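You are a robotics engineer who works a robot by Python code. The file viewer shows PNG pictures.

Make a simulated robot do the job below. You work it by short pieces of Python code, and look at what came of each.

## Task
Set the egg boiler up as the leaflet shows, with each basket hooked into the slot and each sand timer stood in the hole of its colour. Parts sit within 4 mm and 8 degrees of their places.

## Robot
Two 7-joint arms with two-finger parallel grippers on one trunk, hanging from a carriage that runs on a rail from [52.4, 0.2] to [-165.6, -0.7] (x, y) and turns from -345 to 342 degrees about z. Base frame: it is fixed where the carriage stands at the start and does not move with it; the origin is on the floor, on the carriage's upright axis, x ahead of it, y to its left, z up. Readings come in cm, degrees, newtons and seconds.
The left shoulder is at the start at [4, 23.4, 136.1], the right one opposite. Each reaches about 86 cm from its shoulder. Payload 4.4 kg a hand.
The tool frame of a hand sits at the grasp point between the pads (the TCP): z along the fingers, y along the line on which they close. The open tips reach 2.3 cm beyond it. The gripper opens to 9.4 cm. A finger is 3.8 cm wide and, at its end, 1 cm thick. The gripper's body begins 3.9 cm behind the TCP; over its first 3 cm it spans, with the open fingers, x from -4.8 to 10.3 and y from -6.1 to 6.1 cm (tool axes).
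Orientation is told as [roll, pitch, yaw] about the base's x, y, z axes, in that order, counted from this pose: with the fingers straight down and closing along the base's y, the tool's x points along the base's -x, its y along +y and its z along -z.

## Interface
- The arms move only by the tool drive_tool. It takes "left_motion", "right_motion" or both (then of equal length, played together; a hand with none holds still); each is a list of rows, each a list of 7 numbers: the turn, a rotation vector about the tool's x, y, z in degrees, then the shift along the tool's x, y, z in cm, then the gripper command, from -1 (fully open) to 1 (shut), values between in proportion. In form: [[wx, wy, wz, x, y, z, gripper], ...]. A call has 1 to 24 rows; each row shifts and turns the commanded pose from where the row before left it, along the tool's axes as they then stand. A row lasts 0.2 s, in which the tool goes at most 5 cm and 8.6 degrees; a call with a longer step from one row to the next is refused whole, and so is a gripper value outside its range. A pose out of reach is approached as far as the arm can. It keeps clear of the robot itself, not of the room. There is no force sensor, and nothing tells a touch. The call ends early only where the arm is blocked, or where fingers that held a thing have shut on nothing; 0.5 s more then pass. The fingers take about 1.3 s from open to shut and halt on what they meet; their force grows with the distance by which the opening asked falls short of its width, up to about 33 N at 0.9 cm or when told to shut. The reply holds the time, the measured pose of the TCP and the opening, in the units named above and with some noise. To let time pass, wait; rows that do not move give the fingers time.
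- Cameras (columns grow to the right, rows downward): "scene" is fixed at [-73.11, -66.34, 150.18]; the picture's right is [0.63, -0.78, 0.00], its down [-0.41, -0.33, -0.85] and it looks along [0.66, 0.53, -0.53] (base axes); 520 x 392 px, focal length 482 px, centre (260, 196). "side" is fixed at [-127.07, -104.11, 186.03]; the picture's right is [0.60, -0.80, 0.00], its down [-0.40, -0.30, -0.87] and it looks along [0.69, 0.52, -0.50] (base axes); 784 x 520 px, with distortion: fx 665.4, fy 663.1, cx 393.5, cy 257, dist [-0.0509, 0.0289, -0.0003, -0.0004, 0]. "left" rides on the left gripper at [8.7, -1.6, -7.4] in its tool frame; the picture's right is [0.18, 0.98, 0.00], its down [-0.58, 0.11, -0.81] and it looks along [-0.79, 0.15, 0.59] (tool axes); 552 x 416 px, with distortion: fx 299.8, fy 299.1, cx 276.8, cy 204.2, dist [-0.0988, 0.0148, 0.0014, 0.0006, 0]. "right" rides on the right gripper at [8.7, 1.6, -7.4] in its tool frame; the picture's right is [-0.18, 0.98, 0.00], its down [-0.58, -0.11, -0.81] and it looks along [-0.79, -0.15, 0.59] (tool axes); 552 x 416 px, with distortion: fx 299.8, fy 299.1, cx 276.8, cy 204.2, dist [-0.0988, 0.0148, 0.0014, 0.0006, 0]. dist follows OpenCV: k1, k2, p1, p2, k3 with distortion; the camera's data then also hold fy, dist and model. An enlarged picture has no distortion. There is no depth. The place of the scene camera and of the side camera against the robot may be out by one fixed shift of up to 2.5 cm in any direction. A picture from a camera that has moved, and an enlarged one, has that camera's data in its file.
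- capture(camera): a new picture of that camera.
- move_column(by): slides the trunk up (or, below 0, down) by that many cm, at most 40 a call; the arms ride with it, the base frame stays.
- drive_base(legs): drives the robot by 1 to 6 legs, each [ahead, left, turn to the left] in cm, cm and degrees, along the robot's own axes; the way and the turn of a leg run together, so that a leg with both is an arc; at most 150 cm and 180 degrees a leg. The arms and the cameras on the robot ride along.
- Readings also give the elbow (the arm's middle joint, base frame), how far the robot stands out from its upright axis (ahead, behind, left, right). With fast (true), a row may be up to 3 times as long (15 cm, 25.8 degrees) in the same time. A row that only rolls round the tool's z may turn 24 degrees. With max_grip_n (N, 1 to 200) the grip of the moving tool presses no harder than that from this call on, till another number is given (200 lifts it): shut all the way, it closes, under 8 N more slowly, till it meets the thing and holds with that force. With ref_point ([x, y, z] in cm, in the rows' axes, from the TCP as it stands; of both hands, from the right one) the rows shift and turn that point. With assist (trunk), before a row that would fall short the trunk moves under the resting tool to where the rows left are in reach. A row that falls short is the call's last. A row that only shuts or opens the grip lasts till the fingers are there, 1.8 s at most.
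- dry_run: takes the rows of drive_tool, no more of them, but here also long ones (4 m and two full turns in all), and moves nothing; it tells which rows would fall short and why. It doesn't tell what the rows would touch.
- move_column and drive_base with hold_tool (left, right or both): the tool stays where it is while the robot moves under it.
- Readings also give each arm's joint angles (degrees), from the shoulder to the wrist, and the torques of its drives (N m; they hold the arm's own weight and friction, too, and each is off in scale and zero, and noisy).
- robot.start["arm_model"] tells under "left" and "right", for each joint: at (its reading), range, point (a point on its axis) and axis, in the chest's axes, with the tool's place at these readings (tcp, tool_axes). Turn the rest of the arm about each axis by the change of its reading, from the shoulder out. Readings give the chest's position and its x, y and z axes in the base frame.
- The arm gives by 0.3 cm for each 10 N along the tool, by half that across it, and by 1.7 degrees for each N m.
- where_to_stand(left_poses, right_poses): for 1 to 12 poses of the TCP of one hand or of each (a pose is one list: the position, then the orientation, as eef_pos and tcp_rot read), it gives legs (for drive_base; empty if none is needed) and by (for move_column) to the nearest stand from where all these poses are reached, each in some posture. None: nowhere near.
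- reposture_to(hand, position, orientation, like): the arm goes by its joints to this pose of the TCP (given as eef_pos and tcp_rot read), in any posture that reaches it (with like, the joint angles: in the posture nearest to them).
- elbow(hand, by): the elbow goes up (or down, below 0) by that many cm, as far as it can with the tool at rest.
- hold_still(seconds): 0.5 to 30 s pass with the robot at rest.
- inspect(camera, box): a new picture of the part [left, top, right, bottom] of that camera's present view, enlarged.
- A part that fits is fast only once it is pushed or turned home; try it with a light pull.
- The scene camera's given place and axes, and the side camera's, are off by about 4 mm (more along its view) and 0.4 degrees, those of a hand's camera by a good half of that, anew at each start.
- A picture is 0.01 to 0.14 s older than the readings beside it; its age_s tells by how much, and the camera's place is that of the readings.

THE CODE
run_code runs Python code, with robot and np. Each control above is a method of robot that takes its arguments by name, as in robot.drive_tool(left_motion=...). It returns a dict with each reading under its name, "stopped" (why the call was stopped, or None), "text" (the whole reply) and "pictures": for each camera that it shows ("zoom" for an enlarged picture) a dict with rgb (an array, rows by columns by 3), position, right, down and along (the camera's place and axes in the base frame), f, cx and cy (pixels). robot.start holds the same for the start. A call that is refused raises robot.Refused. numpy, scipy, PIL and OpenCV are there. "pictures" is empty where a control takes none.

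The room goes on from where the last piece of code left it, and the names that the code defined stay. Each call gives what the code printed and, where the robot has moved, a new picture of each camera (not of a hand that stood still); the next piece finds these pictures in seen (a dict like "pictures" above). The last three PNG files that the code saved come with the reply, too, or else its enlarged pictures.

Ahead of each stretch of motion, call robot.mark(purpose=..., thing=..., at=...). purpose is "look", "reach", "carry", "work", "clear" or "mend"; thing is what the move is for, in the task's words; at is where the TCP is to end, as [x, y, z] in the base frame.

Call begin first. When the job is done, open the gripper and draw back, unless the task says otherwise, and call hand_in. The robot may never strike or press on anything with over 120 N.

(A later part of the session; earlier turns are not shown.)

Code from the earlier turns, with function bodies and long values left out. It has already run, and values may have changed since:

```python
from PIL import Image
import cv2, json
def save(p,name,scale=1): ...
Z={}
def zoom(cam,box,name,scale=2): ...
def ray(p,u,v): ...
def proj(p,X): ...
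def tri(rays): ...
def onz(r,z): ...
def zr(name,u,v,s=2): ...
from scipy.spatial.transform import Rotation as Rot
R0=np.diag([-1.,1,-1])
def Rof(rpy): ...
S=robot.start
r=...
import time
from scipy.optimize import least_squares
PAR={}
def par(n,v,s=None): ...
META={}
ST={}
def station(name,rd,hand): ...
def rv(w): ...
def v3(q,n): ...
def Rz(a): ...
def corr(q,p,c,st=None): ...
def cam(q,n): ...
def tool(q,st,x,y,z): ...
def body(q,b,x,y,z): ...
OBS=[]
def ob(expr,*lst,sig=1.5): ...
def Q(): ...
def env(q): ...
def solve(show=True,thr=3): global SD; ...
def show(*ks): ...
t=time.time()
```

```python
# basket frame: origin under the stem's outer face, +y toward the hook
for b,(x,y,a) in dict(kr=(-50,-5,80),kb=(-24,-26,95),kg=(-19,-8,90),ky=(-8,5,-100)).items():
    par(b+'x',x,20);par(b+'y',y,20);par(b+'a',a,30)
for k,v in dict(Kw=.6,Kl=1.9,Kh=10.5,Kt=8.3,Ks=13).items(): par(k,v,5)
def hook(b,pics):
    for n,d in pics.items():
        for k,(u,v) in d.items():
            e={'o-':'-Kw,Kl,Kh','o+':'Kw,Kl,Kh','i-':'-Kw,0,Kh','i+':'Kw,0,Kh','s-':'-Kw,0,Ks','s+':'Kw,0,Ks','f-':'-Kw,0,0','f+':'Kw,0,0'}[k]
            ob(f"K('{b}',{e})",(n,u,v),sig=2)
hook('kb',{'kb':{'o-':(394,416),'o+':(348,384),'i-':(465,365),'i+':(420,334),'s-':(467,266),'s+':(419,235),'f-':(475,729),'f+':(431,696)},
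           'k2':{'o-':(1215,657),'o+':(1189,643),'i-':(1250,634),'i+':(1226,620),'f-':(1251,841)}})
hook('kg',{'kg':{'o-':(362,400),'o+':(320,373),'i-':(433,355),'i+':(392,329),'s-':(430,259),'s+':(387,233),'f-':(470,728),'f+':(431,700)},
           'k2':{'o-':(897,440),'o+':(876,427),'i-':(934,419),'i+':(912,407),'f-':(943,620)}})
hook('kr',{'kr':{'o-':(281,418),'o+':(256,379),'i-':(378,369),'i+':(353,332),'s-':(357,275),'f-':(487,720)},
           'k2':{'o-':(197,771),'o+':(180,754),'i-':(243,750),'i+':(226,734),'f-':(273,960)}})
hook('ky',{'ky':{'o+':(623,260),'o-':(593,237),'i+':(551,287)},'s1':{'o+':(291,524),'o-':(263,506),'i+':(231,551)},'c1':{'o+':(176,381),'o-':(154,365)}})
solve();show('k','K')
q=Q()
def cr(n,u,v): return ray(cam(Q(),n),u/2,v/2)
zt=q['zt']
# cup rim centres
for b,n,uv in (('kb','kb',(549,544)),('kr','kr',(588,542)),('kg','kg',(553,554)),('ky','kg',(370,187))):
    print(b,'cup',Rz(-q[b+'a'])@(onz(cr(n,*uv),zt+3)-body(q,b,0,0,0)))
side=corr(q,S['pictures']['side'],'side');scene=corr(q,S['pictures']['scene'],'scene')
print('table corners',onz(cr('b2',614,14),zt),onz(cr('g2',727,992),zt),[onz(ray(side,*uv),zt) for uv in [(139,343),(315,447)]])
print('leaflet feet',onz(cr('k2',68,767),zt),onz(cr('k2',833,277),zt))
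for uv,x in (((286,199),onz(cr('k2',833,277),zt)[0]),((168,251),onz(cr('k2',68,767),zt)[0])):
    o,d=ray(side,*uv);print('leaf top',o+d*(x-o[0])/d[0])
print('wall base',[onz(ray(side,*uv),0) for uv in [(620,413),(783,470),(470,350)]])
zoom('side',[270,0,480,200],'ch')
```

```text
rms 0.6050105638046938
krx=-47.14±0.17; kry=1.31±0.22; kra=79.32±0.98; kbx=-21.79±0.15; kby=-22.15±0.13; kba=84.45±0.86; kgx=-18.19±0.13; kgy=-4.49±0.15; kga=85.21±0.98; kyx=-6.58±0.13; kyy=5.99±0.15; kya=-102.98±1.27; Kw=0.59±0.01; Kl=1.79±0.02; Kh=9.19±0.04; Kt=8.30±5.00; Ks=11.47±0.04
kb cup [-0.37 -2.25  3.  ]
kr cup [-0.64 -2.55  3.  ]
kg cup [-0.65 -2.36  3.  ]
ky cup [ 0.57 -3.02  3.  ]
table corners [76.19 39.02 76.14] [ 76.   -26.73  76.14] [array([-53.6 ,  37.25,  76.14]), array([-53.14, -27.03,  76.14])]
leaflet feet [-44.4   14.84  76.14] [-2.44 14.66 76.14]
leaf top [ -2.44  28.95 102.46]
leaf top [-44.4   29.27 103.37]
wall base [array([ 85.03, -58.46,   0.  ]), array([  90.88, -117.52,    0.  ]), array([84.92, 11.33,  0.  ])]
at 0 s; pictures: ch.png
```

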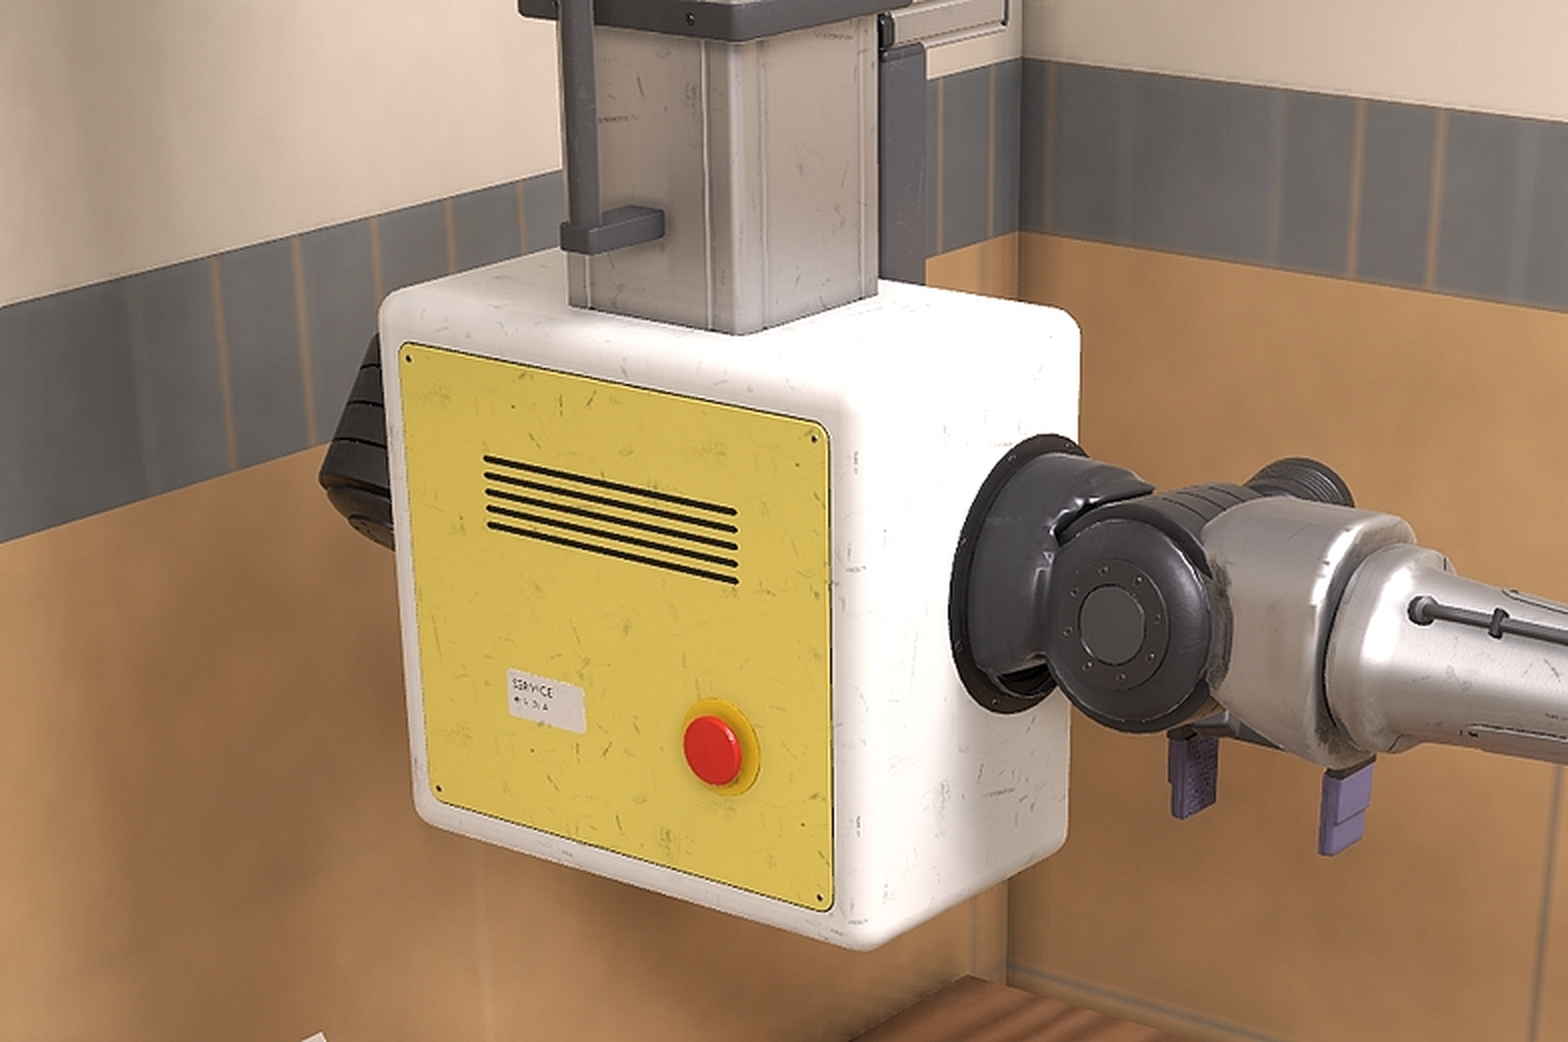

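```python
def onax(r,i,v):
    o,d=r;return o+d*(v-o[i])/d[i]
print('chest',[onax(cr('ch',*uv),1,-16) for uv in [(860,952),(1068,850),(1082,315),(855,390)]])
print('wall foot',[onz(cr('fr',*uv),0) for uv in [(0,187),(484,97),(800,42)]])
for x in (82,85,88): print('corner',onax(cr('ch',1018,232),0,x))
AM=S['arm_model']
def fk(h,qq):
    m=AM[h];R=np.eye(3);t=np.zeros(3);pts=[];axs=[]
    for i in range(7):
        p=R@np.array(m['point'][i])+t;a=R@np.array(m['axis'][i]);a/=np.linalg.norm(a)
        pts.append(p);axs.append(a)
        D=rv(a*(qq[i]-m['at'][i]));R=D@R;t=D@(t-p)+p
    return R@np.array(m['tcp'])+t,R@np.array(m['tool_axes']).T,np.array(pts),np.array(axs)
def ik(h,P,R,q0,it=60):
    qq=np.array(q0,float);lo,hi=np.array(AM[h]['range']).T
    for _ in range(it):
        p,r,pts,axs=fk(h,qq)
        e=np.r_[P-p,Rot.from_matrix(R@r.T).as_rotvec()*20]
        if np.linalg.norm(e)<.02: break
        J=np.vstack([np.cross(axs,p-pts).T,axs.T*20])
        dq=J.T@np.linalg.solve(J@J.T+4*np.eye(6),e)
        bad=((qq<=lo)&(dq<0))|((qq>=hi)&(dq>0))
        if bad.any():
            J[:,bad]=0;dq=J.T@np.linalg.solve(J@J.T+4*np.eye(6),e)
        dq=np.degrees(dq);dq*=min(1,15/np.abs(dq).max())
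        qq=np.clip(qq+dq,lo,hi)
    return qq,np.linalg.norm(e),pts
def sim(h,q0,way,n=8):
    # way: list of (x,y,z,yaw) in chest axes
    qq=np.array(q0,float);p,r,_,_=fk(h,qq);cur=np.r_[p,Rot.from_matrix(r@R0.T).as_euler('xyz',degrees=True)[2]]
    for w in way:
        w=np.array(w,float);my=-99
        for s in np.linspace(0,1,n+1)[1:]:
            c=cur+(w-cur)*s;qq,e,pts=ik(h,c[:3],Rof([0,0,c[3]]),qq);my=max(my,pts[3][1])
        cur=w;print(h,w,'q',qq.round(),'err %.2f'%e,'elbow',pts[3].round(),'maxy',round(my))
    return qq
ql=S['left_joint angles'];qr=S['right_joint angles']
sim('left',ql,[(53.4,12,93-136,27),(53.4,12,83-136,27),(53.4,12,100-136,27),(17.5+32,2.8,100-136,90),(17.5+32,2.8,86.5-136,90)])
print(robot.where_to_stand(left_poses=[[53.4,12,83,0,0,27],[53.4,12,100,0,0,27]])['text'])
print(robot.where_to_stand(left_poses=[[17.5,2.8,86.5,0,0,90],[17.5,2.8,100,0,0,90]])['text'])
print(robot.where_to_stand(right_poses=[[16.6,-17.8,78.6,0,0,-5],[17.5,6.8,91,0,0,0]])['text'])
```

```text
Traceback (most recent call last):
  File "code15", line 4, in <module>
    print('chest',[onax(cr('ch',*uv),1,-16) for uv in [(860,952),(1068,850),(1082,315),(855,390)]])
                        ~~^^^^^^^^^^
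  File "code14", line 20, in cr
    def cr(n,u,v): return ray(cam(Q(),n),u/2,v/2)
                              ~~~^^^^^^^
  File "code13", line 35, in cam
    def cam(q,n): return corr(q,Z[n],*META[n])
                                      ~~~~^^^
KeyError: 'ch'
at 0 s; pictures: none, as the robot has not moved
```

```python
META['ch']=('side',None)
CUR={'left':'L0','right':'R0'}
def zoom(c,box,name,scale=2):
    p=robot.inspect(camera=c,box=[int(round(b)) for b in box])['pictures']['zoom']; Z[name]=p; META[name]=(c,CUR.get(c))
    if scale: save(p,name+'.png',scale)
    return p
print('chest',[onax(cr('ch',*uv),1,-16) for uv in [(860,952),(1068,850),(1082,315),(855,390)]])
print('wall foot',[onz(cr('fr',*uv),0) for uv in [(0,187),(484,97),(800,42)]])
for x in (82,85,88): print('corner',onax(cr('ch',1018,232),0,x))
AM=S['arm_model']
def fk(h,qq):
    m=AM[h];R=np.eye(3);t=np.zeros(3);pts=[];axs=[]
    for i in range(7):
        p=R@np.array(m['point'][i])+t;a=R@np.array(m['axis'][i]);a/=np.linalg.norm(a)
        pts.append(p);axs.append(a)
        D=rv(a*(qq[i]-m['at'][i]));R=D@R;t=D@(t-p)+p
    return R@np.array(m['tcp'])+t,R@np.array(m['tool_axes']).T,np.array(pts),np.array(axs)
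def ik(h,P,R,q0,it=60):
    qq=np.array(q0,float);lo,hi=np.array(AM[h]['range']).T
    for _ in range(it):
        p,r,pts,axs=fk(h,qq)
        e=np.r_[P-p,Rot.from_matrix(R@r.T).as_rotvec()*20]
        if np.linalg.norm(e)<.02: break
        J=np.vstack([np.cross(axs,p-pts).T,axs.T*20])
        dq=J.T@np.linalg.solve(J@J.T+4*np.eye(6),e)
        bad=((qq<=lo)&(dq<0))|((qq>=hi)&(dq>0))
        if bad.any():
            J[:,bad]=0;dq=J.T@np.linalg.solve(J@J.T+4*np.eye(6),e)
        dq=np.degrees(dq);dq*=min(1,15/np.abs(dq).max())
        qq=np.clip(qq+dq,lo,hi)
    return qq,np.linalg.norm(e),pts
def sim(h,q0,way,n=8):
    qq=np.array(q0,float);p,r,_,_=fk(h,qq);cur=np.r_[p,Rot.from_matrix(r@R0.T).as_euler('xyz',degrees=True)[2]]
    for w in way:
        w=np.array(w,float);my=-99
        for s in np.linspace(0,1,n+1)[1:]:
            c=cur+(w-cur)*s;qq,e,pts=ik(h,c[:3],Rof([0,0,c[3]]),qq);my=max(my,pts[3][1])
        cur=w;print(h,w,'q',qq.round(),'err %.2f'%e,'elbow',pts[3].round(),'maxy',round(my))
    return qq
ql=S['left_joint angles'];qr=S['right_joint angles']
sim('left',ql,[(53.4,12,93-136,27),(53.4,12,83-136,27),(53.4,12,100-136,27),(17.5+32,2.8,100-136,90),(17.5+32,2.8,86.5-136,90)])
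print(robot.where_to_stand(left_poses=[[53.4,12,83,0,0,27],[53.4,12,100,0,0,27]])['text'])
print(robot.where_to_stand(left_poses=[[17.5,2.8,86.5,0,0,90],[17.5,2.8,100,0,0,90]])['text'])
print(robot.where_to_stand(right_poses=[[16.6,-17.8,78.6,0,0,-5],[17.5,6.8,91,0,0,0]])['text'])
```

```text
chest [array([-10.63, -16.  , 121.94]), array([  6.72, -16.  , 121.48]), array([  6.71, -16.  , 147.88]), array([-10.76, -16.  , 147.99])]
wall foot [array([  85.14, -166.8 ,    0.  ]), array([ 84.35, -59.07,   0.  ]), array([84.62, -1.7 ,  0.  ])]
corner [ 82.    39.35 132.2 ]
corner [ 85.    41.41 131.44]
corner [ 88.    43.46 130.69]
left [ 53.4  12.  -43.   27. ] q [ 42.  21. -57.  81.  45. -92.  73.] err 0.00 elbow [ 29.  34. -26.] maxy 34
left [ 53.4  12.  -53.   27. ] q [ 39.  15. -60.  64.  41. -78.  67.] err 0.00 elbow [ 28.  31. -28.] maxy 34
left [ 53.4  12.  -36.   27. ] q [  45.   22.  -55.   89.   48. -101.   77.] err 0.00 elbow [ 31.  35. -24.] maxy 35
left [ 49.5   2.8 -36.   90. ] q [  37.    7.  -46.   91.   32. -111.  140.] err 0.00 elbow [ 28.  26. -29.] maxy 34
left [ 49.5   2.8 -49.5  90. ] q [ 32.   6. -50.  73.  27. -91. 135.] err 0.00 elbow [ 25.  25. -31.] maxy 26
legs: []
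by: -20.0
legs: []
by: 0.0
legs: []
by: 0.0
at 0 s; pictures: scene, side
```

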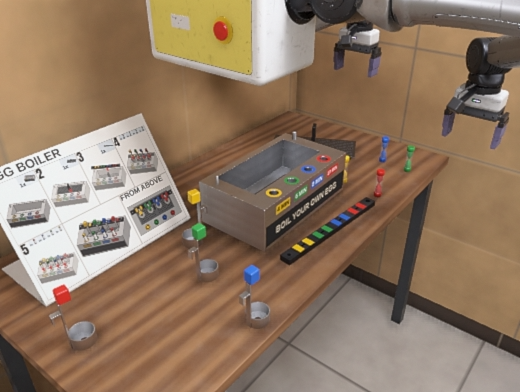

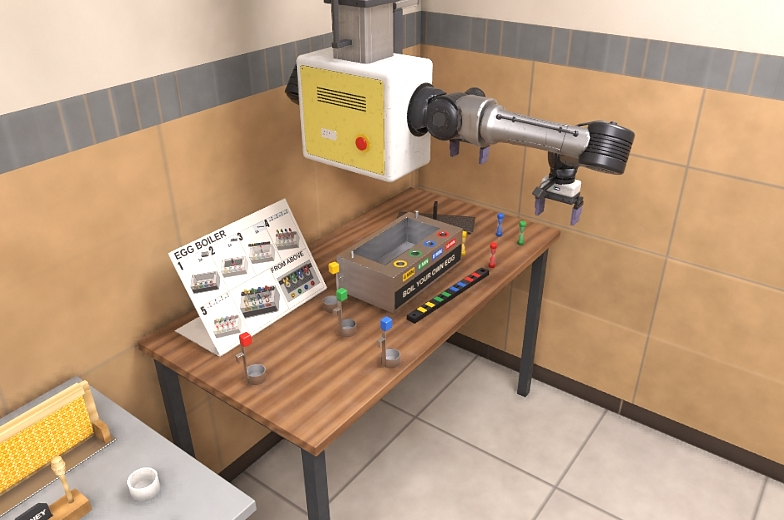

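```python
from scipy.spatial.transform import Slerp
LAST=dict(S)
CMD={h:(np.array(S[h+'_eef_pos'],float),Rof(S[h+'_tcp_rot'])) for h in('left','right')}
def row(P0,Ra,P1,Rb,g):
    w=Rot.from_matrix(Ra.T@Rb).as_rotvec(degrees=True)
    return [float(x) for x in np.r_[w,Ra.T@(np.array(P1)-P0),g]]
P,R=CMD['left']
r=robot.dry_run(left_motion=[row(P,R,[53.4,12,93],Rof([0,0,27]),0),[0,0,0,0,0,10,0]])
print(r)
P,R=CMD['right']
r=robot.dry_run(right_motion=[row(P,R,[53.4,12,93],Rof([0,0,27]),0),[0,0,0,0,0,10,0]])
print(r)
for z in (83,90,100): print(z,robot.where_to_stand(left_poses=[[53.4,12,z,0,0,27]])['text'])
print(robot.where_to_stand(right_poses=[[53.4,12,83,0,0,27],[53.4,12,100,0,0,27],[17.5,2.8,86.5,0,0,90],[17.5,2.8,100,0,0,90]])['text'])
```

```text
{'stopped': None, 'text': 'every row is in reach', 'every row is in reach': '', 'pictures': {}}
{'stopped': None, 'text': 'right hand would fall short: row 1, 2 (row 1: the arm would meet the other arm; short by 30.9 cm and 13.0 degrees; the last pose is in reach with the trunk moved by -35.0 cm; with assist the robot looks for a place from which the rows are in reach)', 'right hand would fall short': 'row 1, 2 (row 1: the arm would meet the other arm; short by 30.9 cm and 13.0 degrees; the last pose is in reach with the trunk moved by -35.0 cm; with assist the robot looks for a place from which the rows are in reach)', 'pictures': {}}
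83 legs: []
by: -20.0
90 legs: []
by: -10.0
100 legs: []
by: 0.0
legs: [[29.6, 0.12, 0.0]]
by: 0.0
at 0 s; pictures: scene, side
```

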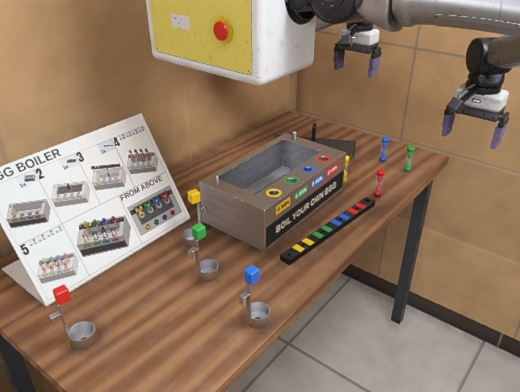

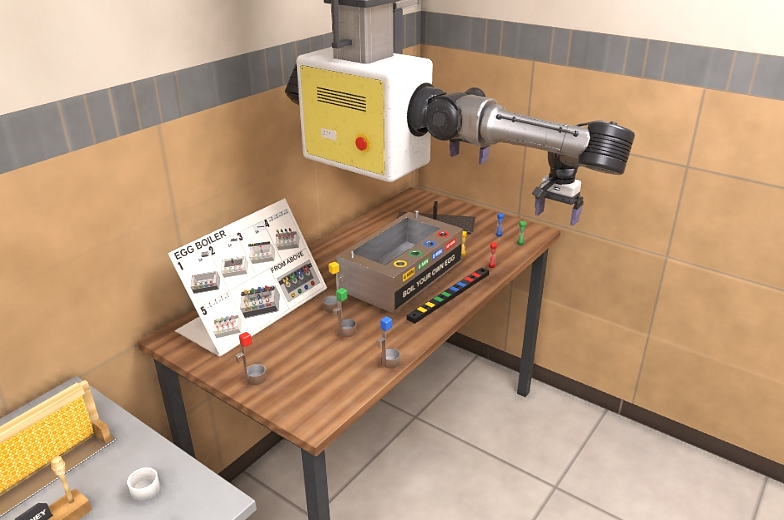

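```python
def dry(way,h='right'):
    # way: (x,y,z,yaw,dx,dz): world pose, with the carriage moved by dx and the trunk by dz from now
    P,R=CMD[h];rows=[]
    for x,y,z,a,dx,dz in way:
        P1=np.array([x-dx,y,z-dz]);R1=Rof([0,0,a]);rows.append(row(P,R,P1,R1,0));P,R=P1,R1
    return robot.dry_run(**{h+'_motion':rows})['text']
for dx,dz in ((18,0),(22,0),(26,0),(22,6),(26,8)):
    w=[(53.4,12,93,27),(53.4,12,83,27),(53.4,12,99,27),(17.5,2.8,100,90),(17.5,2.8,86.5,90),(17.5,2.8,97,90),(16.6,-17.8,95,-5),(16.6,-17.8,78.6,-5),(16.6,-17.8,96,-5),(17.5,6.8,96,0),(17.5,6.8,91,0)]
    print(dx,dz,dry([a+(dx,dz) for a in w]))
dx,dz=24,4
sim('right',qr,[(x-dx,y,z-136-dz,a) for x,y,z,a in w])
```

```text
18 0 right hand would fall short: row 1, 2, 3, 4, 7, 9, 10 (row 1: the arm would meet the other arm; short by 23.9 cm and 11.0 degrees; another posture of the arm reaches the last pose; with assist the robot looks for a place from which the rows are in reach)
22 0 right hand would fall short: row 4, 7, 9 (row 4: the arm would meet the robot's body; short by 8.0 cm and 14.0 degrees; another posture of the arm reaches the last pose; with assist the robot looks for a place from which the rows are in reach)
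26 0 right hand would fall short: row 4, 5 (row 4: the arm would meet the robot's body; short by 8.0 cm and 14.0 degrees; another posture of the arm reaches the last pose; with assist the robot looks for a place from which the rows are in reach)
22 6 every row is in reach
26 8 every row is in reach
right [ 29.4  12.  -47.   27. ] q [  23.   -2.  -71.   92.   21. -101.   47.] err 0.01 elbow [ 19. -19. -34.] maxy -19
right [ 29.4  12.  -57.   27. ] q [ 20.  -4. -73.  74.  19. -84.  44.] err 0.00 elbow [ 18. -18. -35.] maxy -18
right [ 29.4  12.  -41.   27. ] q [  25.   -3.  -69.   99.   23. -110.   49.] err 0.00 elbow [ 21. -18. -33.] maxy -18
right [ -6.5   2.8 -40.   90. ] q [  23.   -5. -128.  127.   23. -115.   51.] err 0.00 elbow [ 16. -18. -35.] maxy -18
right [ -6.5   2.8 -53.5  90. ] q [  23.   -1. -133.  107.   17.  -92.   46.] err 0.00 elbow [ 16. -20. -35.] maxy -18
right [ -6.5   2.8 -43.   90. ] q [  23.   -4. -129.  123.   21. -110.   50.] err 0.00 elbow [ 17. -19. -35.] maxy -19
right [ -7.4 -17.8 -45.   -5. ] q [   7.   44. -123.  138.  -16.  -95.  117.] err 0.00 elbow [  6. -48. -29.] maxy -22
right [ -7.4 -17.8 -61.4  -5. ] q [   8.   37. -119.  107.  -11.  -70.  122.] err 0.00 elbow [  7. -44. -31.] maxy -44
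right [ -7.4 -17.8 -44.   -5. ] q [   7.   44. -123.  139.  -16.  -97.  117.] err 0.00 elbow [  6. -48. -29.] maxy -45
right [ -6.5   6.8 -44.    0. ] q [   1.    3. -109.  116.   -0. -113.  109.] err 0.00 elbow [  3. -23. -38.] maxy -23
right [ -6.5   6.8 -49.    0. ] q [   1.    5. -109.  109.   -0. -104.  109.] err 0.01 elbow [  4. -24. -38.] maxy -23
at 0 s; pictures: scene, side
```

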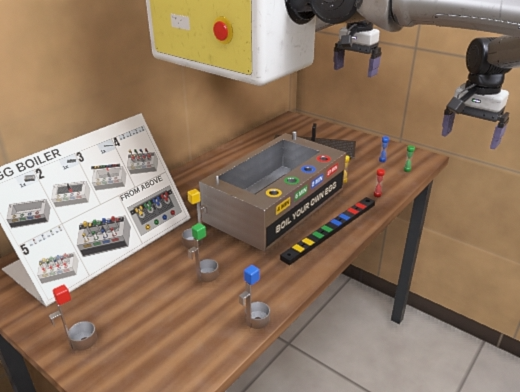

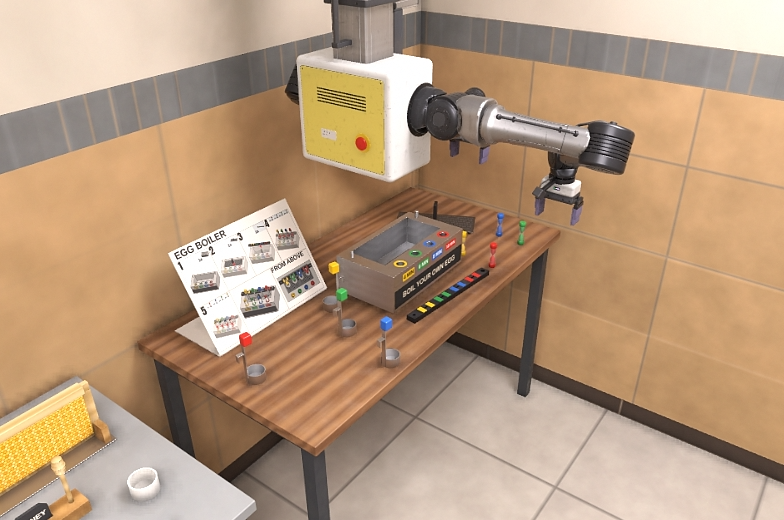

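```python
for dz in (8,10):
  pre=[(53.4,12,93,27,25,dz),(53.4,12,83,27,25,dz),(53.4,12,101,27,25,dz)]
  for dx in (-3,-8,-14):
    w=[(17.5,2.8,100,90),(17.5,2.8,86.5,90),(17.5,2.8,95,90),(16.6,-17.8,95,-5),(16.6,-17.8,78.6,-5),(16.6,-17.8,96,-5),(17.5,6.8,96,0),(17.5,6.8,91,0)]
    print(dz,dx,'plate,bar',dry(pre+[a+(dx,dz) for a in w]))
    st=[(10,-18,97,0),(17.5,6.8,97,0)]
    for nm,w in dict(y=[(-7.8,6.3,97,77),(-7.8,6.3,89.5,77),(-7.8,6.3,106,77),(6.3,4,106,180),(6.3,4,94,180)],
      g=[(-17,-4.6,100,85),(-17,-4.6,89.5,85),(-17,-4.6,104,85),(13.8,4,104,0),(13.8,4,94,0)],
      b=[(-20.5,-22,100,85),(-20.5,-22,89.5,85),(-20.5,-22,96,85),(-5,-10,104,45),(21.3,4,104,0),(21.3,4,94,0)],
      r=[(-46,1,100,79),(-46,1,89.5,79),(-46,1,97,79),(-5,-5,104,45),(28.8,4,104,0),(28.8,4,94,0)]).items():
        print('   ',nm,dry([a+(dx,dz) for a in st+w]))
```

```text
8 -3 plate,bar every row is in reach
    y every row is in reach
    g every row is in reach
    b every row is in reach
    r right hand would fall short: row 7 (row 7: the arm would meet the robot's body; short by 12.9 cm and 17.0 degrees; another posture of the arm reaches the last pose; with assist the robot looks for a place from which the rows are in reach)
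8 -8 plate,bar every row is in reach
    y every row is in reach
    g every row is in reach
    b right hand would fall short: row 6 (row 6: joint 4 at its end (1 is at the shoulder); short by 4.2 cm and 8.0 degrees; another posture of the arm reaches the last pose; with assist the robot looks for a place from which the rows are in reach)
    r right hand would fall short: row 7, 8 (row 7: the arm would meet the robot's body; short by 17.5 cm and 22.0 degrees; another posture of the arm reaches the last pose; with assist the robot looks for a place from which the rows are in reach)
8 -14 plate,bar every row is in reach
    y every row is in reach
    g every row is in reach
    b right hand would fall short: row 6 (row 6: joint 4 at its end (1 is at the shoulder); short by 6.4 cm and 12.0 degrees; another posture of the arm reaches the last pose; with assist the robot looks for a place from which the rows are in reach)
    r right hand would fall short: row 7, 8 (row 7: the arm would meet the other arm; short by 4.4 cm and 5.0 degrees; another posture of the arm reaches the last pose; with assist the robot looks for a place from which the rows are in reach)
10 -3 plate,bar every row is in reach
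    y every row is in reach
    g every row is in reach
    b every row is in reach
    r every row is in reach
10 -8 plate,bar every row is in reach
    y every row is in reach
    g every row is in reach
    b every row is in reach
    r every row is in reach
10 -14 plate,bar every row is in reach
    y every row is in reach
    g every row is in reach
    b every row is in reach
    r right hand would fall short: row 7, 8 (row 7: the arm would meet the other arm; short by 4.4 cm and 5.0 degrees; another posture of the arm reaches the last pose; with assist the robot looks for a place from which the rows are in reach)
at 0 s; pictures: scene, side
```

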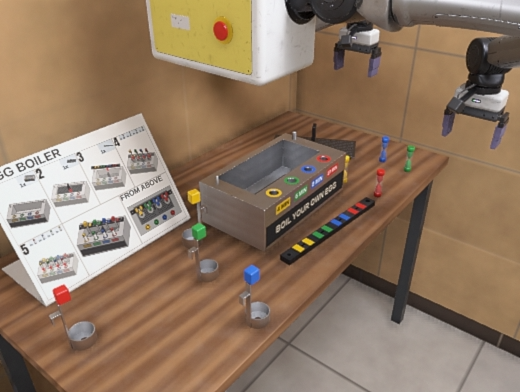

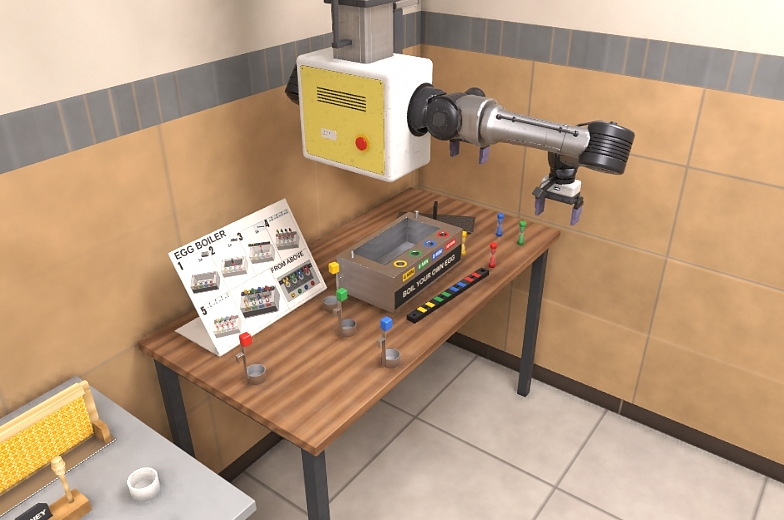

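```python
def gw(w): return float(np.clip(1-2*w/9.4,-1,1))
GR={'g':-1.0};NST=[0]
def upd(r,quiet=False):
    LAST.update({k:v for k,v in r.items() if k!='pictures'})
    NST[0]+=1;CUR['right']=f'R{NST[0]}';CUR['left']=f'L{NST[0]}'
    RD[CUR['right']]=dict(LAST)
    if not quiet:
        print('t',r['time'],'stopped',r['stopped'],'| pos',r['right_eef_pos'],'rot',r['right_tcp_rot'],'w',r['right_width'],'| q',r['right_joint angles'],'elbow',r['right_elbow'],'| chest',r['chest position'],r['robot x, y, heading'],'L',r['left_eef_pos'],r['left_elbow'])
RD={}
def yawof(R): return Rot.from_matrix(R@R0.T).as_euler('xyz',degrees=True)[2]
def resync(): CMD['right']=(np.array(LAST['right_eef_pos'],float),Rof(LAST['right_tcp_rot']))
def plan(way,g=None,v=4.2,w=7.5,rad=4.,gspan=(0,.7),acc=1.6,tilt=(0,0)):
    # way: [(x,y,z,yaw)], yaw unwrapped from YAW[0]; corners rounded; eased ends
    P,R=CMD['right'];e=Rot.from_matrix(R@R0.T).as_euler('xyz',degrees=True)
    a0=e[2]+360*round((YAW[0]-e[2])/360)
    pts=[np.r_[P,a0]]+[np.array(x,float) for x in way];den=[pts[0]]
    for i in range(1,len(pts)-1):
        a,b,c=pts[i-1:i+2];l1=np.linalg.norm((b-a)[:3]);l2=np.linalg.norm((c-b)[:3])
        rr=rad[i-1] if np.ndim(rad) else rad
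        A=b+(a-b)*min(.5,rr/l1);C=b+(c-b)*min(.5,rr/l2)
        den+=[den[-1]+(A-den[-1])*s for s in np.linspace(0,1,20)[1:]]
        den+=[(1-s)**2*A+2*s*(1-s)*b+s*s*C for s in np.linspace(0,1,20)[1:]]
    den+=[den[-1]+(pts[-1]-den[-1])*s for s in np.linspace(0,1,20)[1:]]
    den=np.array(den);d=np.diff(den,axis=0)
    c=np.r_[0,np.cumsum(np.maximum(np.linalg.norm(d[:,:3],axis=1)/v,np.abs(d[:,3])/w)+1e-9)]
    for n in range(1,200):
        k=np.arange(n);sp=np.minimum(1,np.minimum(k+.6,n-k-.4)/(acc+.6))
        if sp.sum()>=c[-1]: break
    s=np.cumsum(sp)/sp.sum();rows=[];g0=GR['g'];g1=g0 if g is None else g
    for f in s:
        x=np.array([np.interp(f*c[-1],c,den[:,j]) for j in range(4)]);R1=Rof([e[0]*(1-f)+tilt[0]*f,e[1]*(1-f)+tilt[1]*f,x[3]])
        gg=g0+(g1-g0)*np.clip((f-gspan[0])/(gspan[1]-gspan[0]),0,1)
        rows.append(row(P,R,x[:3],R1,gg));P,R=x[:3],R1
    return rows,(P,R),g1,pts[-1][3]
YAW=[0.]
def go(way,check=True,kw={},**k):
    rows,end,g1,ya=plan(way,**k)
    assert len(rows)<=24,len(rows)
    if check:
        t=robot.dry_run(right_motion=rows)['text']
        if t!='every row is in reach': raise RuntimeError(t)
    r=robot.drive_tool(right_motion=rows,**kw);upd(r)
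    CMD['right']=end;GR['g']=g1;YAW[0]=ya
    print('   rows',len(rows),'meas-cmd',np.array(r['right_eef_pos'])-end[0],'torq',r['right_joint torques'])
    if r['stopped']: print(r['text']);resync();raise RuntimeError(r['stopped'])
    return r
def grip(g,**kw):
    r=robot.drive_tool(right_motion=[[0,0,0,0,0,0,g]],**kw);GR['g']=g;upd(r);return r
robot.mark(purpose='reach',thing='perforated plate',at=[53.4,12.06,83.3])
r=robot.move_column(by=10);upd(r)
r=robot.drive_base(legs=[[24.5,0,0]]);upd(r);print(r['text'])
resync()
go([(51.5,-14,100,14),(53.4,12.06,91.5,27.1)],g=gw(5),rad=12)
```

```text
t 1.8 stopped None | pos [30.69, -42.58, 116.01] rot [-0.1, 0.0, 0.1] w 9.4 | q [-7.8, 91.1, -20.2, 130.2, 71.8, -68.3, 43.5] elbow [6.62, -60.86, 145.59] | chest [0.08, 0.08, 146.14] [-0.02, 0.4, -0.1] L [44.49, -5.47, 120.72] [34.65, 23.4, 124.88]
t 3.8 stopped None | pos [54.92, -42.23, 116.22] rot [0.0, 0.0, 0.2] w 9.4 | q [-7.8, 91.3, -20.2, 130.2, 72.0, -68.2, 43.5] elbow [31.6, -60.55, 145.09] | chest [24.2, 0.08, 146.1] [24.29, 0.2, 0.1] L [68.85, -5.25, 120.63] [59.0, 23.57, 124.87]
time: 3.8
left_eef_pos: [68.85, -5.25, 120.63]
left_tcp_rot: [0.0, 0.0, 0.1]
left_width: 9.39
left_joint angles: [53.1, 4.0, -61.6, 98.3, 53.2, -115.3, 76.3]
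left_joint torques: [18.51, -4.17, 6.2, 5.02, 0.04, -0.1, 0.0]
left_elbow: [59.0, 23.57, 124.87]
right_eef_pos: [54.92, -42.23, 116.22]
right_tcp_rot: [0.0, 0.0, 0.2]
right_width: 9.4
right_joint angles: [-7.8, 91.3, -20.2, 130.2, 72.0, -68.2, 43.5]
right_joint torques: [6.09, 16.02, 6.72, 1.5, 0.11, 0.07, -0.03]
right_elbow: [31.6, -60.55, 145.09]
trunk travel left (down, up): [-59.8, 17.2]
robot x, y, heading: [24.29, 0.2, 0.1]
stands out: [49.3, 9.4, 30.7, 68.0]
chest position: [24.2, 0.08, 146.1]
chest axes: [[1.0, 0.0024, 0.0001], [-0.0024, 1.0, 0.0], [-0.0001, 0.0, 1.0]]
t 7.7 stopped None | pos [53.45, 12.2, 91.44] rot [0.1, 0.1, 27.0] w 4.88 | q [18.0, -3.9, -69.4, 79.3, 15.5, -89.3, 41.6] elbow [40.78, -17.84, 110.79] | chest [24.25, 0.07, 146.06] [24.66, -0.03, -0.1] L [68.9, -5.27, 120.64] [59.19, 23.5, 124.42]
   rows 17 meas-cmd [ 0.05  0.14 -0.06] torq [8.47, -9.74, 2.09, 6.91, 0.18, 0.15, -0.05]
at 8 s; pictures: scene, right, left, side
```

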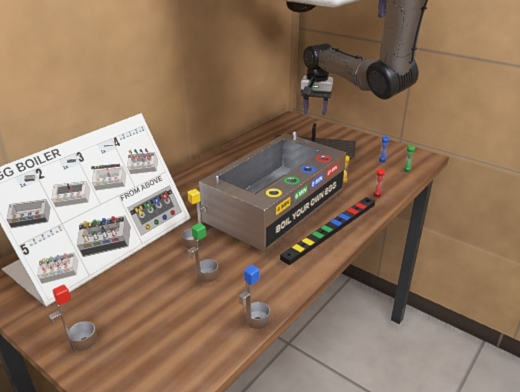

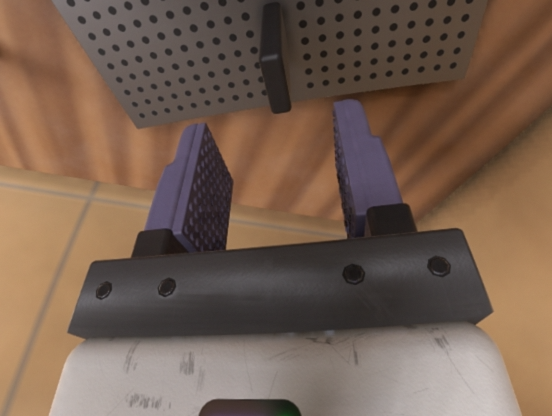

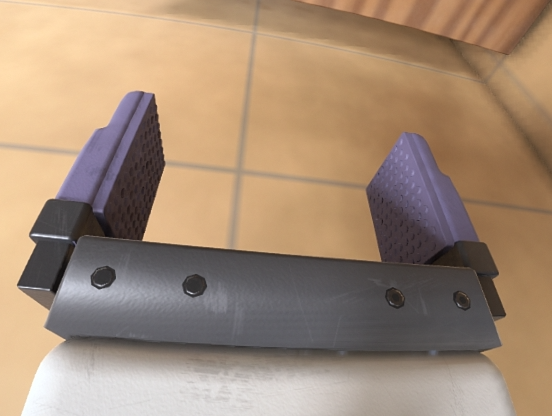

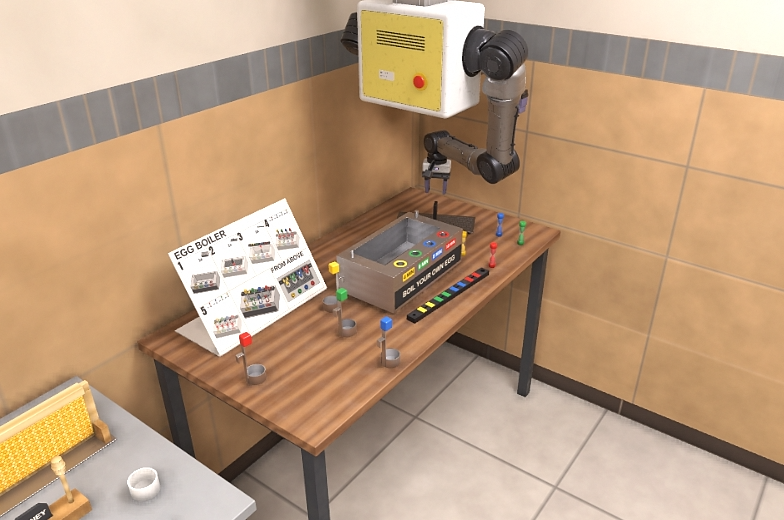

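```python
def station(name,rd=None,hand='right'):
    rd=rd or RD[name]
    ST[name]=(np.array(rd[hand+'_eef_pos'],float),Rof(rd[hand+'_tcp_rot']))
    for i in range(3): par(f'{name}_p{i}',0,.08); par(f'{name}_r{i}',0,.08)
for s_ in('L0','R0'):
    for i in range(3): PAR[f'{s_}_p{i}'][2]=.08;PAR[f'{s_}_r{i}'][2]=.08
station(CUR['right'])
def over(n,exprs,out=None):
    q=Q();e=env(q);c=cam(q,n)
    im=cv2.resize(np.ascontiguousarray(Z[n]['rgb']).astype(np.uint8),None,fx=2,fy=2,interpolation=cv2.INTER_LANCZOS4)
    for ex in exprs:
        X=eval(ex,e) if isinstance(ex,str) else ex
        u,v=proj(c,X)[0]*2
        if isinstance(ex,str): print(n,ex,round(u,1),round(v,1))
        cv2.circle(im,(int(round((u-.5)*16)),int(round((v-.5)*16))),32,(255,0,255),-1,cv2.LINE_AA,4)
    Image.fromarray(im).save((out or n)+'.png')
print(CUR)
zoom('right',[110,0,500,200],'p1')
over('p1',['Pl(-PL,-PW,PH)','Pl(PL,-PW,PH)','Pl(0,Phy+Phw,Ph)','Pl(0,Phy-Phw,Ph)'])
zoom('scene',[275,68,362,135],'p2')
st=CUR['right']
over('p2',[f"T('{st}',gsx,{y},gsz)" for y in('-gs2','-gs1','gs1','gs2')])
```

```text
{'left': 'L3', 'right': 'R3'}
p1 Pl(-PL,-PW,PH) 91.8 423.2
p1 Pl(PL,-PW,PH) 974.7 277.1
p1 Pl(0,Phy+Phw,Ph) 439.8 228.4
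p1 Pl(0,Phy-Phw,Ph) 473.0 383.5
p2 T('R3',gsx,-gs2,gsz) 627.3 325.7
p2 T('R3',gsx,-gs1,gsz) 561.2 321.1
p2 T('R3',gsx,gs1,gsz) 401.9 310.0
p2 T('R3',gsx,gs2,gsz) 336.7 305.5
at 8 s; pictures: p1.png, p2.png
```

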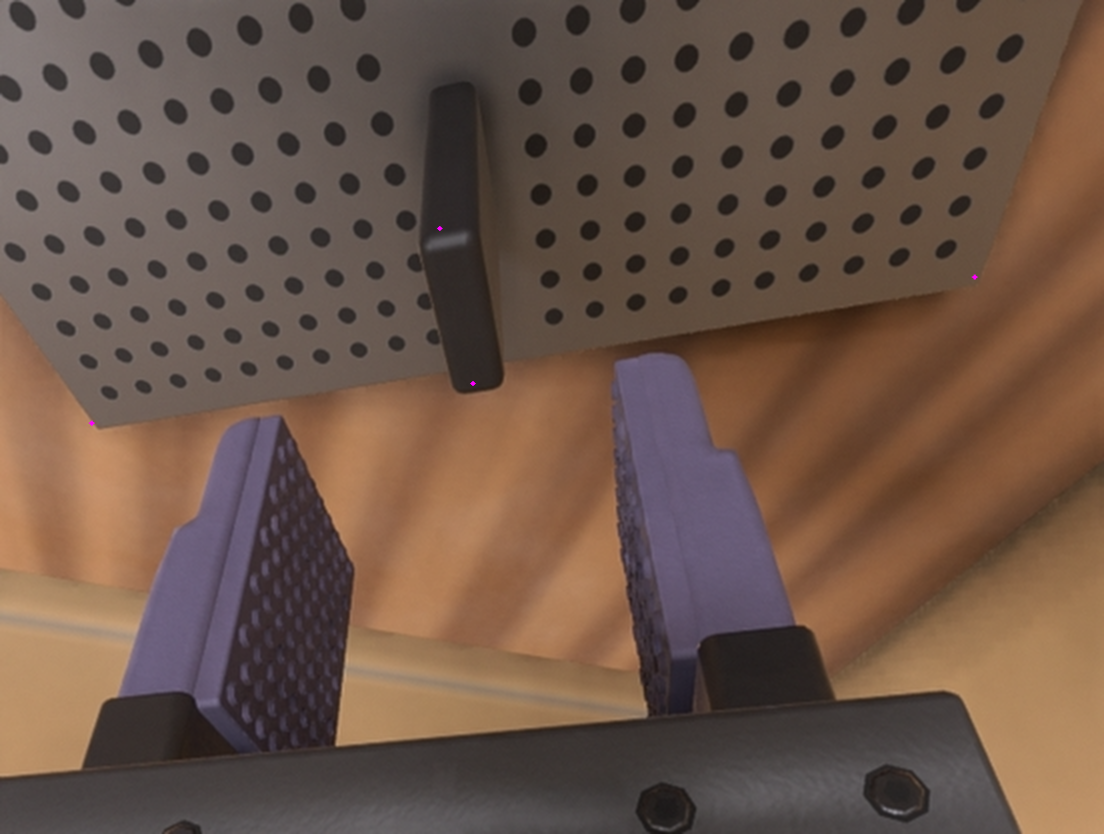

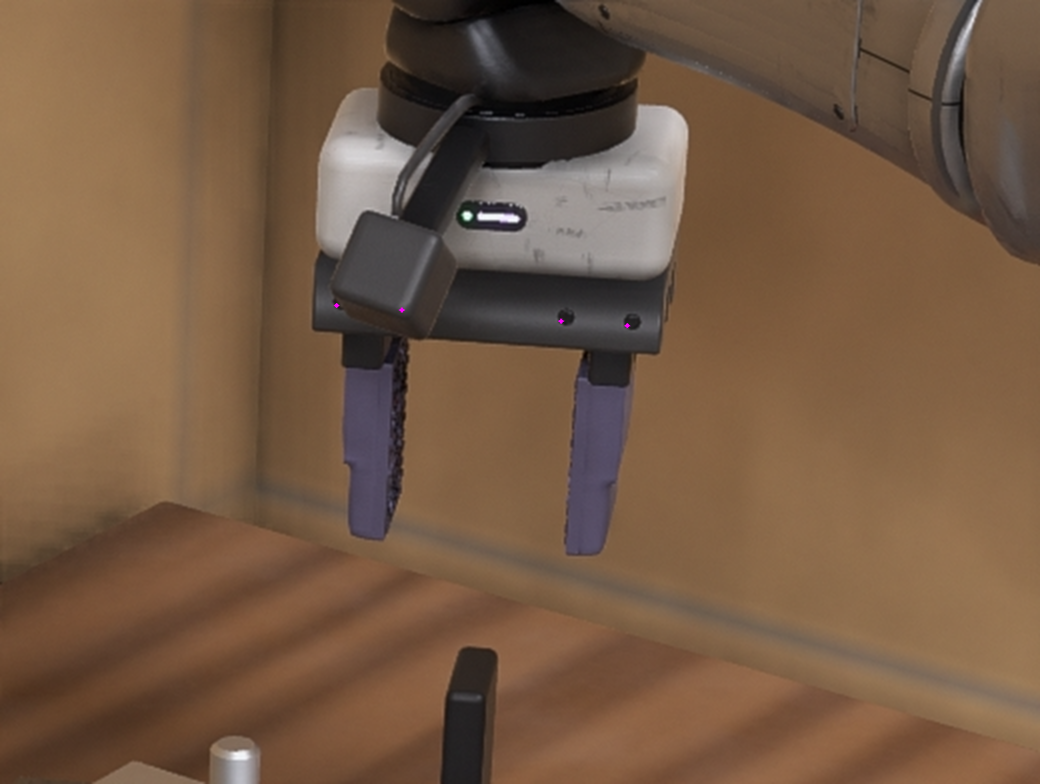

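```python
ob('Pl(-PL,-PW,PH)',('p1',99,429));ob('Pl(PL,-PW,PH)',('p1',977,283))
ob('Pl(0,Phy+Phw,Ph)',('p1',448,239),sig=4);ob('Pl(0,Phy-Phw,Ph)',('p1',479,389),sig=4)
ob("T('R3',gsx,-gs2,gsz)",('p2',632,321.5));ob("T('R3',gsx,-gs1,gsz)",('p2',566,317))
solve();show('P','R3','zt','B','right')
q=Q();px,py,pa=q['Px'],q['Py'],q['Pa']-90
go([(px,py,83.3,pa)],g=gw(3.2),v=3)
grip(1)
robot.mark(purpose='carry',thing='perforated plate',at=[17.5,2.8,86.5])
go([(px,py,100.5,pa)],v=4)
```

```text
rms 0.6149559901370615
right_p0=0.14±0.02; right_r0=-0.11±0.11; right_p1=0.07±0.06; right_r1=0.01±0.09; right_p2=0.01±0.07; right_r2=0.08±0.08; zt=76.03±0.13; Bx=17.52±0.12; By=0.86±0.11; Ba=0.30±0.12; BL=18.65±0.05; BW=10.55±0.03; BH=12.29±0.04; Bwl=14.68±0.05; Bwb=8.55±0.04; Bwf=-4.57±0.03; Bwz=3.23±0.04; Bhy=-7.66±0.03; Bhs=7.57±0.03; Bpx=16.59±0.05; Bpy=6.05±0.03; Bph=2.43±0.03; Px=53.50±0.09; Py=12.22±0.08; Pa=117.13±0.11; PL=14.18±0.03; PW=6.16±0.02; PH=1.35±0.07; Ph=8.62±0.10; Phw=1.70±0.04; Phy=-0.04±0.07; R3_p0=-0.02±0.07; R3_r0=-0.04±0.07; R3_p1=-0.04±0.07; R3_r1=0.06±0.08; R3_p2=0.04±0.06; R3_r2=-0.00±0.07
t 9.1 stopped None | pos [53.53, 12.16, 83.36] rot [0.1, 0.1, 27.0] w 3.17 | q [17.3, -7.9, -69.7, 60.4, 14.1, -74.3, 38.5] elbow [40.35, -15.12, 111.42] | chest [24.25, 0.08, 146.06] [24.66, -0.04, -0.1] L [68.78, -5.38, 120.67] [59.19, 23.5, 124.42]
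   rows 5 meas-cmd [ 0.03 -0.06  0.06] torq [8.11, -10.58, 1.13, 6.63, 0.11, 0.02, -0.02]
t 10.1 stopped None | pos [53.62, 12.12, 83.43] rot [0.1, 0.0, 27.0] w 1.18 | q [17.3, -7.8, -69.7, 60.5, 14.1, -74.3, 38.5] elbow [40.35, -15.12, 111.42] | chest [24.25, 0.08, 146.06] [24.66, -0.04, -0.1] L [68.78, -5.38, 120.67] [59.19, 23.5, 124.42]
t 12.0 stopped None | pos [53.7, 12.02, 100.35] rot [0.0, 0.1, 27.0] w 1.18 | q [19.6, -3.5, -67.0, 93.8, 17.3, -104.3, 43.4] elbow [41.77, -18.24, 111.52] | chest [24.25, 0.07, 146.15] [24.66, -0.04, -0.1] L [68.77, -5.38, 120.67] [59.19, 23.5, 124.42]
   rows 7 meas-cmd [ 0.2  -0.2  -0.15] torq [10.0, -11.27, 2.17, 7.03, 0.13, 0.15, -0.07]
at 12 s; pictures: scene, right, side
```

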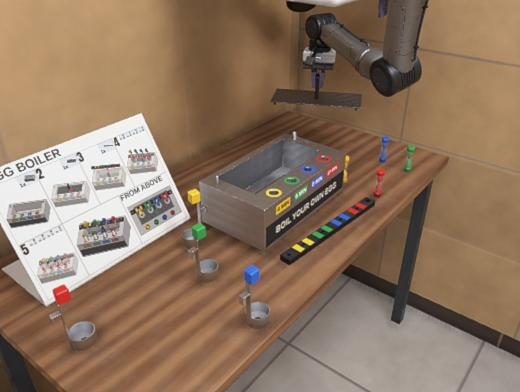

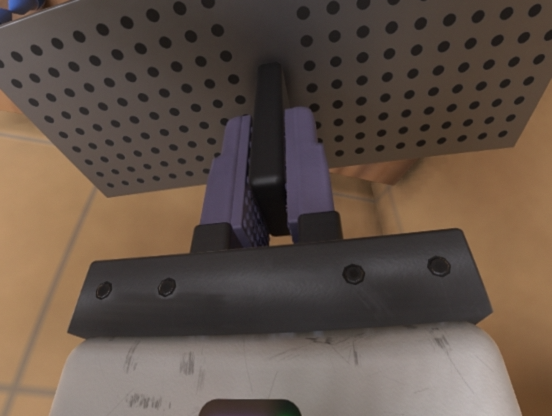

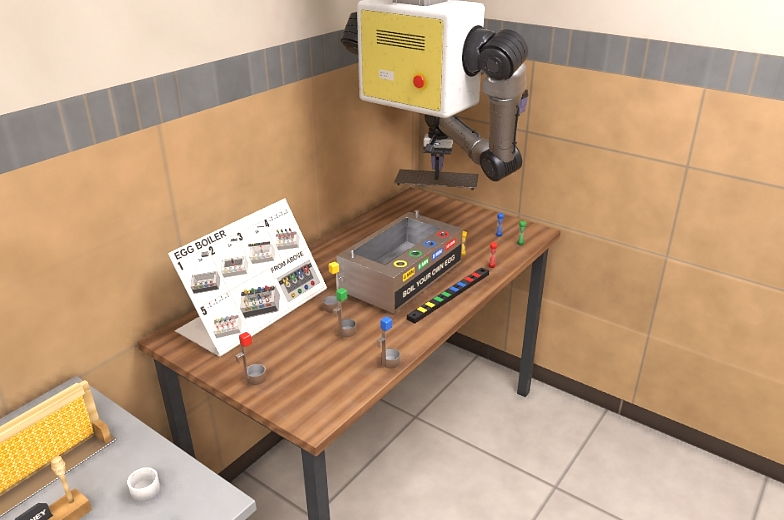

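```python
r=robot.drive_base(legs=[[-31,0,0]]);upd(r);resync()
q=Q();wc=body(q,'B',0,(q['Bwb']+q['Bwf'])/2,0);print(wc)
go([(wc[0],wc[1],99.5,90+q['Ba']),(wc[0],wc[1],97.0,90+q['Ba'])],rad=1.5)
station(CUR['right']);st=CUR['right'];print(st)
zoom('scene',[195,70,355,215],'p3')
over('p3',[f"T('{st}',gsx,{y},gsz)" for y in('-gs2','-gs1','gs1','gs2')]+[f"T('{st}',{a}*PW,{b}*PL,5.95)" for a in(1,-1) for b in (1,-1)])
zoom('side',[340,170,465,275],'p4')
over('p4',[f"T('{st}',gsx,{y},gsz)" for y in('-gs2','-gs1','gs1','gs2')]+[f"T('{st}',{a}*PW,{b}*PL,5.95)" for a in(1,-1) for b in (1,-1)])
zoom('right',[40,0,552,260],'p5')
over('p5',[f"T('{st}',-PW,{b}*PL,5.95)" for b in (1,-1)]+['B(-Bpx,Bpy,BH+Bph)','B(Bpx,Bpy,BH+Bph)','B(BL,BW,BH)','B(-BL,BW,BH)'])
```

```text
t 14.4 stopped None | pos [22.45, 11.94, 100.41] rot [0.1, 0.1, 27.1] w 1.18 | q [19.6, -3.5, -67.0, 93.9, 17.3, -104.3, 43.4] elbow [10.91, -18.06, 111.57] | chest [-6.82, -0.03, 146.13] [-6.6, 0.15, 0.2] L [37.68, -5.29, 120.76] [28.05, 23.72, 124.93]
[17.51  2.85 76.03]
t 17.0 stopped None | pos [17.54, 2.72, 96.95] rot [-0.1, -0.2, 90.3] w 1.18 | q [27.0, 14.6, -84.8, 107.3, 28.3, -94.5, -3.2] elbow [14.39, -29.99, 113.2] | chest [-6.86, -0.03, 146.13] [-6.65, 0.15, 0.2] L [37.64, -5.3, 120.76] [28.05, 23.72, 124.93]
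   rows 11 meas-cmd [ 0.03 -0.13 -0.05] torq [8.93, -4.44, 4.15, 7.09, 0.1, 0.06, 0.02]
R8
p3 T('R8',gsx,-gs2,gsz) 596.4 244.1
p3 T('R8',gsx,-gs1,gsz) 574.4 255.7
p3 T('R8',gsx,gs1,gsz) 519.4 284.6
p3 T('R8',gsx,gs2,gsz) 495.9 296.9
p3 T('R8',1*PW,1*PL,5.95) 415.8 614.6
p3 T('R8',1*PW,-1*PL,5.95) 760.2 395.2
p3 T('R8',-1*PW,1*PL,5.95) 212.1 531.8
p3 T('R8',-1*PW,-1*PL,5.95) 567.7 333.5
p4 T('R8',gsx,-gs2,gsz) 877.5 277.4
p4 T('R8',gsx,-gs1,gsz) 843.8 297.3
p4 T('R8',gsx,gs1,gsz) 760.2 346.5
p4 T('R8',gsx,gs2,gsz) 725.0 367.2
p4 T('R8',1*PW,1*PL,5.95) 613.1 856.2
p4 T('R8',1*PW,-1*PL,5.95) 1145.0 503.2
p4 T('R8',-1*PW,1*PL,5.95) 286.1 735.6
p4 T('R8',-1*PW,-1*PL,5.95) 832.3 403.9
p5 T('R8',-PW,1*PL,5.95) 980.7 347.2
p5 T('R8',-PW,-1*PL,5.95) 167.9 448.9
p5 B(-Bpx,Bpy,BH+Bph) 1107.0 276.5
p5 B(Bpx,Bpy,BH+Bph) 77.5 417.1
p5 B(BL,BW,BH) 138.4 445.2
p5 B(-BL,BW,BH) 1048.8 330.6
at 17 s; pictures: scene, right, left, side, p3.png, p4.png, p5.png
```

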